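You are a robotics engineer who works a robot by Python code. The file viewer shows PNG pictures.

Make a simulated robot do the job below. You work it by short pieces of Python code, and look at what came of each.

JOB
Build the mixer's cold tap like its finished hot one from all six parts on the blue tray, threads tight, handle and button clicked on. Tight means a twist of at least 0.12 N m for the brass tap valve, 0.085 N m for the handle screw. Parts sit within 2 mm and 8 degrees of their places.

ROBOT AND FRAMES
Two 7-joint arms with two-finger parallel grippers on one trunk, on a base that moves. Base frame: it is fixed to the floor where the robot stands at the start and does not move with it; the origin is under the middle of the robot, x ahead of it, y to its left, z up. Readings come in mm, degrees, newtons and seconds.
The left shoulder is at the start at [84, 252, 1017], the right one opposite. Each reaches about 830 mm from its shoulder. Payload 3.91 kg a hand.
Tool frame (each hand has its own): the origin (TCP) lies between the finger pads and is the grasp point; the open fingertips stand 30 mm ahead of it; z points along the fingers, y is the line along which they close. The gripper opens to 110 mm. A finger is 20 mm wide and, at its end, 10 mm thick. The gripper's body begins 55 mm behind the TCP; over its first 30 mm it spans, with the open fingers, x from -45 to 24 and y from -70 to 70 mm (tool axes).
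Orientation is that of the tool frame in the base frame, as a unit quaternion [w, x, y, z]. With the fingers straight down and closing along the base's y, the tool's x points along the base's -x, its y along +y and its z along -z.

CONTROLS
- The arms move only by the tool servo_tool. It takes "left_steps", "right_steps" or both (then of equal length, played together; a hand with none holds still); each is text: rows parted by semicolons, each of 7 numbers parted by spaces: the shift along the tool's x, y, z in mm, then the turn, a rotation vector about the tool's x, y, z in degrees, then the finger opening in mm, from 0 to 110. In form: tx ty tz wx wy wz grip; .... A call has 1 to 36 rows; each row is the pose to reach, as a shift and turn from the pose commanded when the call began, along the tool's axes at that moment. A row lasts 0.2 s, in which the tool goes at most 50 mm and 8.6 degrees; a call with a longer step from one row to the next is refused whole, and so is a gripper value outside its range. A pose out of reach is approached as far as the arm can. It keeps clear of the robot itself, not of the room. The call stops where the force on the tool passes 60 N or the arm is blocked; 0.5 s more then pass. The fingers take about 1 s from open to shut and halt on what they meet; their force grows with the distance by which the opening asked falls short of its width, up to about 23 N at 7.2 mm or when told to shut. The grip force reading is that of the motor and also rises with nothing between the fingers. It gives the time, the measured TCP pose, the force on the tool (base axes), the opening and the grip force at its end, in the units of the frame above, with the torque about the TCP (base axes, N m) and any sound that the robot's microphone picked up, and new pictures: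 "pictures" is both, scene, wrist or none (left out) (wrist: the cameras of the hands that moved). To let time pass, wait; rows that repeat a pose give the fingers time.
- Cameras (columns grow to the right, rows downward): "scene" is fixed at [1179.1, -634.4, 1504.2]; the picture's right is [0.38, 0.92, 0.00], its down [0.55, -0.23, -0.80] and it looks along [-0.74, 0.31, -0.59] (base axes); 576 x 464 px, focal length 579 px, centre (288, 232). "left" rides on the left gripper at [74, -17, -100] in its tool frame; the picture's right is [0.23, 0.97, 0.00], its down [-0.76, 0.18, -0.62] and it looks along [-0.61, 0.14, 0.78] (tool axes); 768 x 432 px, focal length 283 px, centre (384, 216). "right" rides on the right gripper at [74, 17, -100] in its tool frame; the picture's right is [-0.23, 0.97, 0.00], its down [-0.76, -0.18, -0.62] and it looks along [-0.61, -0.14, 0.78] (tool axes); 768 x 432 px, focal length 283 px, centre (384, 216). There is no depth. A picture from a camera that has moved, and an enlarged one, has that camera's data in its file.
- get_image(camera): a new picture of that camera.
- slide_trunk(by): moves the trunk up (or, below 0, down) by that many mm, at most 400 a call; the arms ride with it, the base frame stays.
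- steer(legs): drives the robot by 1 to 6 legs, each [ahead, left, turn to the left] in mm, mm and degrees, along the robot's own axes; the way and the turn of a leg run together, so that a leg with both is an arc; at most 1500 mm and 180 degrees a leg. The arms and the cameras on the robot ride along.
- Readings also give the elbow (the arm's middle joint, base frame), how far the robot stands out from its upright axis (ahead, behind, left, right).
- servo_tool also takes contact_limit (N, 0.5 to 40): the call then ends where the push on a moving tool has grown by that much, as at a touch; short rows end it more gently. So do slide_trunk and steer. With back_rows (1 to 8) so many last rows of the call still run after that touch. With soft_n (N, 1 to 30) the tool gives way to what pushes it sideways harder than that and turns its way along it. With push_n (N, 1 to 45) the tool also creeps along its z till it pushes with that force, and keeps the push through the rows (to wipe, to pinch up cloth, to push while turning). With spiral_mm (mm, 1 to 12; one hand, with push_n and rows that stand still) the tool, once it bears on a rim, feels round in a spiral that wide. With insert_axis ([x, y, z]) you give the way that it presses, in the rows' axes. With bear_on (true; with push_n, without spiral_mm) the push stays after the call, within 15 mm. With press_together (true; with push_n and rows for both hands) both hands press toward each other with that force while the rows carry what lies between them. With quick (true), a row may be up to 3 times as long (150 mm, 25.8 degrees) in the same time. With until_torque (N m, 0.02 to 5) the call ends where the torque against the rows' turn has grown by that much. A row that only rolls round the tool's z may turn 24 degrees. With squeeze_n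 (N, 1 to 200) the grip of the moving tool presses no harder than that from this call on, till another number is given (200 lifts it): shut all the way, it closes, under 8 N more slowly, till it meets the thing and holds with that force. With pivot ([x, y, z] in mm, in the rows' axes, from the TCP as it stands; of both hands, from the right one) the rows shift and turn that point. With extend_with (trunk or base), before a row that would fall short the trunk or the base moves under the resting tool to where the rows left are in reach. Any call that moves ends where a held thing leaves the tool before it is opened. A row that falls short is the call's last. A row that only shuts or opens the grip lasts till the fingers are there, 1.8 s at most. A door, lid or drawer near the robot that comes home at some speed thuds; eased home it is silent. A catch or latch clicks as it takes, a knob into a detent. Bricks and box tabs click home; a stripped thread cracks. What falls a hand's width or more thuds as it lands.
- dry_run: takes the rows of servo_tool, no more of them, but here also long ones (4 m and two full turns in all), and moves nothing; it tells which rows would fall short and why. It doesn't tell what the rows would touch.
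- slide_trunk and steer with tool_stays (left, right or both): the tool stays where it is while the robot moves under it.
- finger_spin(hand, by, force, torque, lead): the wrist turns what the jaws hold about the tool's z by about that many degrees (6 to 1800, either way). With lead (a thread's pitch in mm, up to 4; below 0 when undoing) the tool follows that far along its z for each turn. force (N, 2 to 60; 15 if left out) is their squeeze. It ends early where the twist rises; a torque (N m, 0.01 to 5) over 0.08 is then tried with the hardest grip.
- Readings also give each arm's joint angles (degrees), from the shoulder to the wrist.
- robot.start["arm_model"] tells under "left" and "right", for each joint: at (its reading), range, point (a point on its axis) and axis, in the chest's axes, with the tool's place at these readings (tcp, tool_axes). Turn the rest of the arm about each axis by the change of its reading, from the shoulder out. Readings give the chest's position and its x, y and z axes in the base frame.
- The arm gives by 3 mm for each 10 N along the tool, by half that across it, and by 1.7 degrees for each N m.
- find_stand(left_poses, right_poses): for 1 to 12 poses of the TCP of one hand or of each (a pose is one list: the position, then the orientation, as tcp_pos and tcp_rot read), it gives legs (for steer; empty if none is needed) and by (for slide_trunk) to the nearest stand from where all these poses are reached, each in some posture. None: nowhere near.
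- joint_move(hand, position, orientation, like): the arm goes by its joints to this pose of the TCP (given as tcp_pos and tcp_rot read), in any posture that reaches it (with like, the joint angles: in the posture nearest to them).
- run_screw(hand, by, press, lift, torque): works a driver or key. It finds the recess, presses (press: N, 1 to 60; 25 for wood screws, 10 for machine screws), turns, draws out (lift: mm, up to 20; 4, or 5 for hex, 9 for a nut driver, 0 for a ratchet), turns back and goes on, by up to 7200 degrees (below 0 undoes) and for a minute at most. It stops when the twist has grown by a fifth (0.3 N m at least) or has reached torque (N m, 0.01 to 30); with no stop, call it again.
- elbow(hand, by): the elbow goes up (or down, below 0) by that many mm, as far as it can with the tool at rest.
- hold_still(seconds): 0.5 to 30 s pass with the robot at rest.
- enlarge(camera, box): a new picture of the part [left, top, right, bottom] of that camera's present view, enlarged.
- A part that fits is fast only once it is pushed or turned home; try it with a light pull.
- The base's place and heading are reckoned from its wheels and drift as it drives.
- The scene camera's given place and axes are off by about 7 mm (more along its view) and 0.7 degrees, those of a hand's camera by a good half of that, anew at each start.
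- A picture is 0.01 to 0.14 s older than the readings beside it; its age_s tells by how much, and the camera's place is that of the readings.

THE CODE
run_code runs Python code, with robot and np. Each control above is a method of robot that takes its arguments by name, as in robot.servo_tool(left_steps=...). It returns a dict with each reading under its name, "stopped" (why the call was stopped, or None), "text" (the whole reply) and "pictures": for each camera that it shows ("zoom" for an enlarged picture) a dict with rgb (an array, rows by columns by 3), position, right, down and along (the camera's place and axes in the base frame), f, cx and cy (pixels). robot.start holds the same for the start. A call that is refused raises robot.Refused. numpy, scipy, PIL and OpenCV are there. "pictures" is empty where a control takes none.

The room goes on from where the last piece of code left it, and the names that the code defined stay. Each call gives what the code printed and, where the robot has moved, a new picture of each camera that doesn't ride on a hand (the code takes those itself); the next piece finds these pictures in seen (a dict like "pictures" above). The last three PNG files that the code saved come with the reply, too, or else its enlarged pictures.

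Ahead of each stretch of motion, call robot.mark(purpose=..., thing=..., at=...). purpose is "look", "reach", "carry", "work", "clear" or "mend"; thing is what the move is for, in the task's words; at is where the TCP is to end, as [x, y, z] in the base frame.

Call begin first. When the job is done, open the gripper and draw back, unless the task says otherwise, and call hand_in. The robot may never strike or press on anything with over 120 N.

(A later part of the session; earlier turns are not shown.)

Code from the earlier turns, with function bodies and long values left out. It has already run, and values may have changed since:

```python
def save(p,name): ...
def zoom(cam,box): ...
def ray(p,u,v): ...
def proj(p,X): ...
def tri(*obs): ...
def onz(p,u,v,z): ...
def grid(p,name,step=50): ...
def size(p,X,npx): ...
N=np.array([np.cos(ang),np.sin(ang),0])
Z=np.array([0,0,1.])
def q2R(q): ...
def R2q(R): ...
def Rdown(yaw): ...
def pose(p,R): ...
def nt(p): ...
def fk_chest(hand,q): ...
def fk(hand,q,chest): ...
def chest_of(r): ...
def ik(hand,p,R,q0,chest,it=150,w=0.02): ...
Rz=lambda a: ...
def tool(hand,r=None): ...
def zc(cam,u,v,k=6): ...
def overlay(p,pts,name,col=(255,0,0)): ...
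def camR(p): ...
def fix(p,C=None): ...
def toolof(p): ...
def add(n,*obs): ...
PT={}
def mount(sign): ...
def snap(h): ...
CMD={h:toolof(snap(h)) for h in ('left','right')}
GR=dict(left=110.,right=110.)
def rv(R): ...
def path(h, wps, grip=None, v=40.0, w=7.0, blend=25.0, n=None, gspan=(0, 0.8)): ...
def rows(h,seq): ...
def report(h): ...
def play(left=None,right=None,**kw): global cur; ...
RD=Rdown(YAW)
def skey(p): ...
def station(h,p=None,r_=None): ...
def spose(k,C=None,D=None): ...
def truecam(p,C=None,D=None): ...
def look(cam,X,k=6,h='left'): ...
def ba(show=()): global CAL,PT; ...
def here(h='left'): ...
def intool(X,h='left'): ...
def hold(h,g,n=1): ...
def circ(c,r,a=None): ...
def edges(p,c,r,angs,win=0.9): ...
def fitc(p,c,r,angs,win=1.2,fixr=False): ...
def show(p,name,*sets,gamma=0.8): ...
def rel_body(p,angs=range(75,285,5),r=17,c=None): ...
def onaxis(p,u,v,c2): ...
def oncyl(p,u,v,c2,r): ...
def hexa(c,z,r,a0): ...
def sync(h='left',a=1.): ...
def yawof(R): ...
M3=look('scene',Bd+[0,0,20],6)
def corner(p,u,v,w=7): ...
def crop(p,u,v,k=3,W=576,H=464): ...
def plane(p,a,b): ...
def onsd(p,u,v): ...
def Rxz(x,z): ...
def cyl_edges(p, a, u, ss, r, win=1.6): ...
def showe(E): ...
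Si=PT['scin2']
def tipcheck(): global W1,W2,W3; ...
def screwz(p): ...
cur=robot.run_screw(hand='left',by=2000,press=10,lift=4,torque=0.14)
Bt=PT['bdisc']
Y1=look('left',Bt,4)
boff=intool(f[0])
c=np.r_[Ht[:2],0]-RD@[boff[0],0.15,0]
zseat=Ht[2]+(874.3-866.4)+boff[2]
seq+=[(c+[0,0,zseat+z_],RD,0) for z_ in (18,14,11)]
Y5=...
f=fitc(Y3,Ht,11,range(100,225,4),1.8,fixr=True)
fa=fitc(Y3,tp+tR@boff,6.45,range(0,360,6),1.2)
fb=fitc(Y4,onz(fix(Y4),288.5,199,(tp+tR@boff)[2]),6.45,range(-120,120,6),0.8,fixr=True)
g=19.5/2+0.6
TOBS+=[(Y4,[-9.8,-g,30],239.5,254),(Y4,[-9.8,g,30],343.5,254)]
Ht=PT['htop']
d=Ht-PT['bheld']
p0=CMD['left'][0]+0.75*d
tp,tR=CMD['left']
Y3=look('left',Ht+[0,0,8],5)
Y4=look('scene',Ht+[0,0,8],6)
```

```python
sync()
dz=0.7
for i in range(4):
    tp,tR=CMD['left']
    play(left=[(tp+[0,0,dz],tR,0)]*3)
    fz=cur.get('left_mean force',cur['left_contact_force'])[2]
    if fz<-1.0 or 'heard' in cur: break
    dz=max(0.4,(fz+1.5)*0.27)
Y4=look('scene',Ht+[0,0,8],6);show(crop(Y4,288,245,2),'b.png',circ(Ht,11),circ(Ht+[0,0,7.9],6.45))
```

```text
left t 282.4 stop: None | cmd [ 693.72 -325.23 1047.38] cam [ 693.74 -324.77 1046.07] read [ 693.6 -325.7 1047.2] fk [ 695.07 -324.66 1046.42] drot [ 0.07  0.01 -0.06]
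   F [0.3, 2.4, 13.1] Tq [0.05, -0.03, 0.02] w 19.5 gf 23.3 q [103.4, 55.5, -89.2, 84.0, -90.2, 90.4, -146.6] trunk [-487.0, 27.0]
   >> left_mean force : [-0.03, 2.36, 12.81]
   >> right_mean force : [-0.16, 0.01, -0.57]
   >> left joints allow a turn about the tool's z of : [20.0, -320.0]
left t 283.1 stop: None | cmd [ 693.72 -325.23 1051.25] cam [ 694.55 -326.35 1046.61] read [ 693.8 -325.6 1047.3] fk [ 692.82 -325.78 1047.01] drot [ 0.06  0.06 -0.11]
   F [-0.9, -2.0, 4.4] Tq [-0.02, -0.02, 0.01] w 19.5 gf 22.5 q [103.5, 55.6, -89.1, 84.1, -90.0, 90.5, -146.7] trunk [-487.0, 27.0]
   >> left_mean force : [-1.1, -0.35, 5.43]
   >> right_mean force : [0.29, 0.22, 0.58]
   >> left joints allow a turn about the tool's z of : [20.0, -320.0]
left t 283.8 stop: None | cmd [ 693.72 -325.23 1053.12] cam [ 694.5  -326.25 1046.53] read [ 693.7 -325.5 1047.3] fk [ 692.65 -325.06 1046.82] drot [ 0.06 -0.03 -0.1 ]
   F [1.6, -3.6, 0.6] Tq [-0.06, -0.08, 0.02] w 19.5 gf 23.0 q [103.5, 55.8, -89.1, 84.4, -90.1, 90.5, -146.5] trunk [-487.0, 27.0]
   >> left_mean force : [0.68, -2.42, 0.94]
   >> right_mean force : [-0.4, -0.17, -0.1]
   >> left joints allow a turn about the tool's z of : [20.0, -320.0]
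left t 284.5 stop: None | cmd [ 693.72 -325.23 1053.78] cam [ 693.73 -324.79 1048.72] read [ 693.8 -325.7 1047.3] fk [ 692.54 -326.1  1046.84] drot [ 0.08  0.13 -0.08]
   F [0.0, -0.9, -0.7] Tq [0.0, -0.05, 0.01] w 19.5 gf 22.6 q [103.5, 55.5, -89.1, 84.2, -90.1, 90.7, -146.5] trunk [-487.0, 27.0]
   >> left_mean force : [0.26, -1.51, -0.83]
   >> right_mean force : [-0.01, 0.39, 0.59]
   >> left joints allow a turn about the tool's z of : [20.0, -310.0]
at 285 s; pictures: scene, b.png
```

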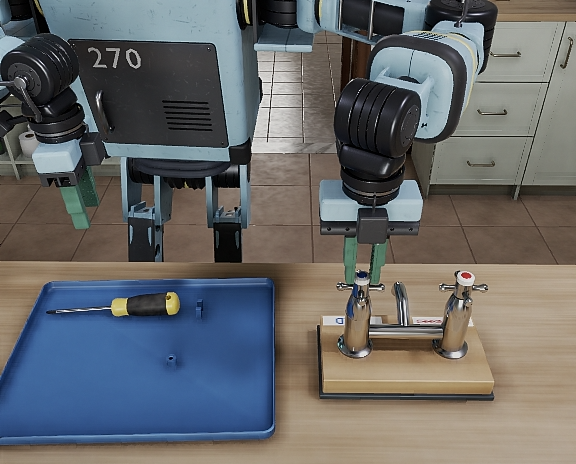

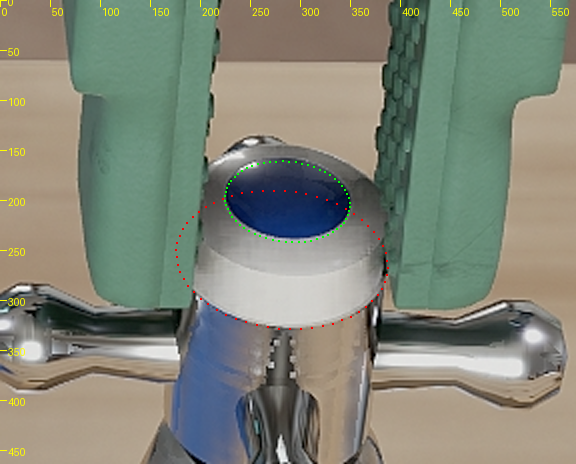

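```python
tp,tR=CMD['left']
play(left=[(tp+[0,0,0.6],tR,0)]*3)
fz=cur.get('left_mean force',cur['left_contact_force'])[2]
if fz<-1.0 and 'heard' not in cur:
    sync();tp,tR=CMD['left'];endL=tp+[0,0,105]-N*110
    robot.mark(purpose='clear',thing='blue button',at=endL.tolist())
    GR['left']=40
    play(left=hold('left',40)+path('left',[(tp+[0,0,45],tR),(endL,tR)],grip=60,v=28))
Z1=look('scene',[718,-265,985],3);grid(Z1,'a.png')
Z2=look('scene',Ht+[0,0,-22],6);show(Z2,'b.png',circ(Ht+[0,0,7.9],6.45),circ(PT['body'],17))
Z3=look('left',[718,-265,985],2);grid(Z3,'c.png')
```

```text
left t 285.2 stop: None | cmd [ 693.72 -325.23 1054.38] cam [ 695.12 -325.66 1047.69] read [ 693.7 -325.5 1047.3] fk [ 692.98 -325.81 1046.5 ] drot [-0.03  0.02 -0.14]
   F [0.5, -1.8, -1.1] Tq [-0.04, -0.09, 0.06] w 19.5 gf 22.5 q [103.4, 55.7, -89.1, 84.4, -90.1, 90.5, -146.5] trunk [-487.0, 27.0]
   >> left_mean force : [1.01, -2.76, -0.95]
   >> right_mean force : [-0.14, -0.31, -0.07]
   >> left joints allow a turn about the tool's z of : [20.0, -310.0]
at 285 s; pictures: scene, a.png, b.png, c.png
```

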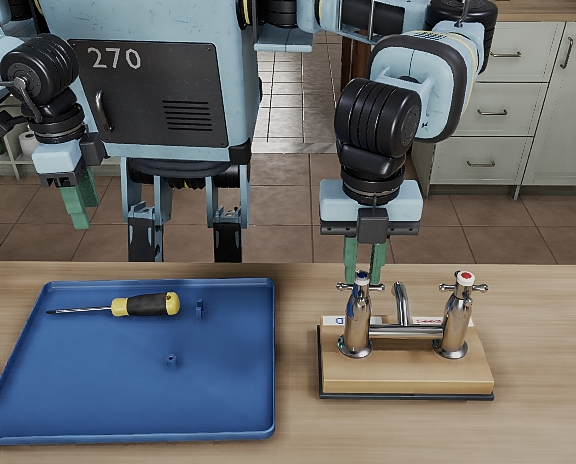

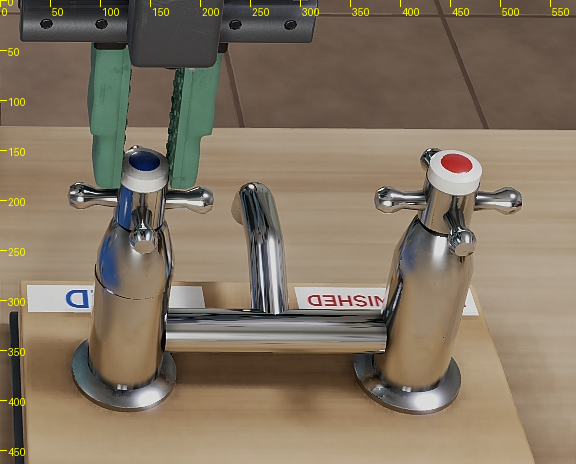

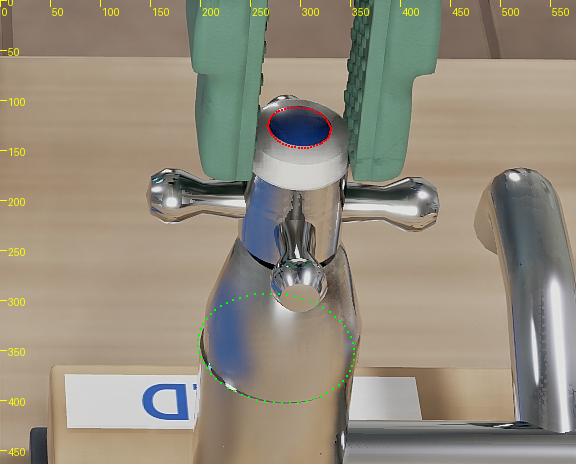

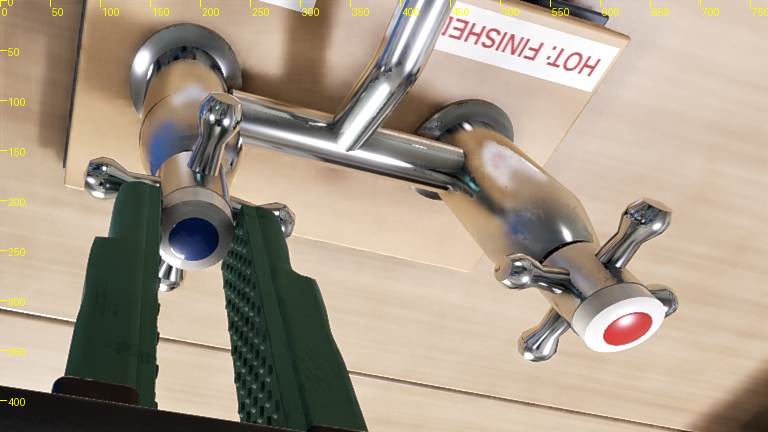

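```python
sync();tp,tR=CMD['left'];endL=tp+[0,0,105]-N*110
robot.mark(purpose='clear',thing='blue button',at=endL.tolist())
GR['left']=40
play(left=hold('left',40)+path('left',[(tp+[0,0,45],tR),(endL,tR)],grip=80,v=28))
Z1=look('scene',[718,-265,985],3);grid(Z1,'a.png')
Z2=look('scene',Ht+[0,0,-22],6);show(Z2,'b.png',circ(Ht+[0,0,7.9],6.45),circ(PT['body'],17),circ(PT['shtop'],10))
Z3=look('left',Ht+[0,0,-25],4);show(Z3,'c.png',circ(PT['body'],17))
# has anything shifted since the shroud was set?
a=look('scene',PT['body']+[0,0,20],6)
for p_ in (M3,a): showe(cyl_edges(p_,PT['body'],Z,[-8,4,8,12],16.8,1.8))
print(fitc(Z2,Ht+[0,0,7.9],6.45,range(0,360,6),0.8),Ht)
```

```text
left t 287.8 stop: None | cmd [ 592.93 -283.13 1152.49] cam [ 593.03 -282.56 1153.5 ] read [ 590.8 -282.6 1152.8] fk [ 591.66 -282.61 1152.55] drot [ 0.16 -0.01 -0.28]
   F [0.5, 0.5, 0.5] Tq [0.0, 0.0, 0.0] w 78.7 gf 0.1 q [112.4, 69.3, -81.5, 108.8, -81.5, 104.6, -134.5] trunk [-487.0, 27.0]
   >> left joints allow a turn about the tool's z of : [30.0, -300.0]
  n [-0.51 -0.86  0.  ] [(-8, -0.6, 33.4), (4, -0.72, 34.1), (8, -0.9, 34.0), (12, -0.81, 33.1)]
  n [-0.51 -0.86  0.  ] [(-8, -0.36, 33.7), (4, -0.69, 34.0), (8, -0.87, 33.9), (12, -0.78, 33.1)]
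(array([ 692.99, -325.07, 1022.98]), np.float64(6.431188461233431), array([299.77, 125.92]), 0.0449874624509734, 56) [ 693.61 -325.34 1015.08]
at 288 s; pictures: scene, a.png, b.png, c.png
```

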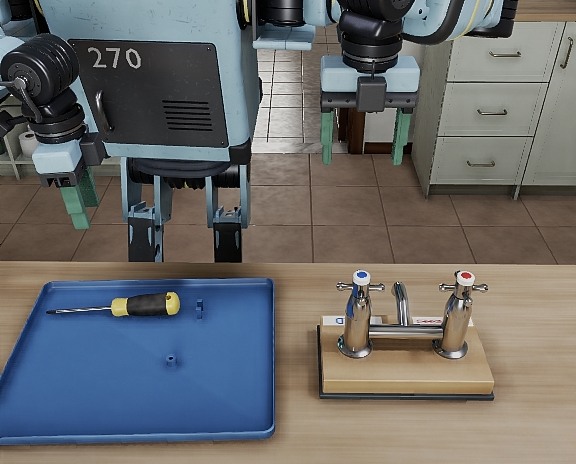

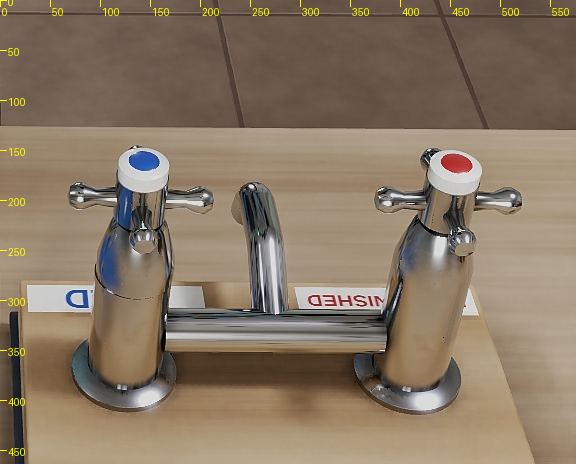

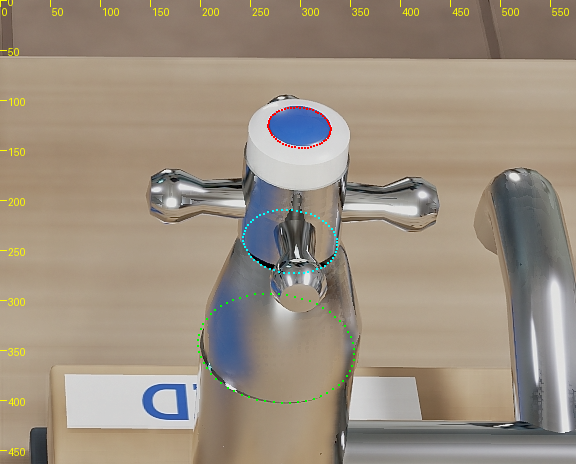

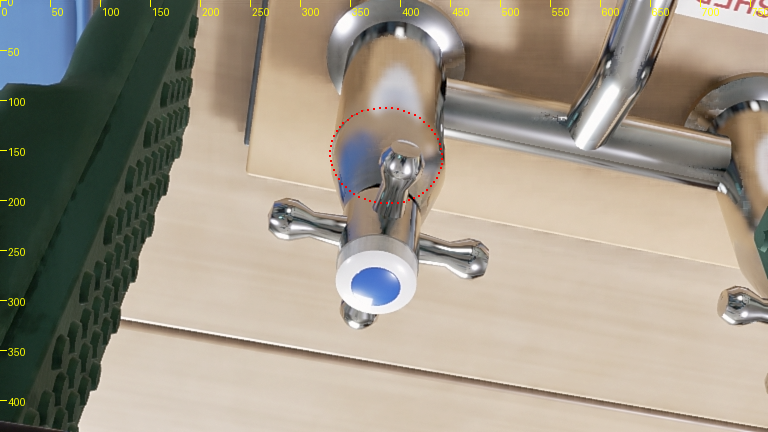

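Request:
hand_in()

```text
Handed in.
```

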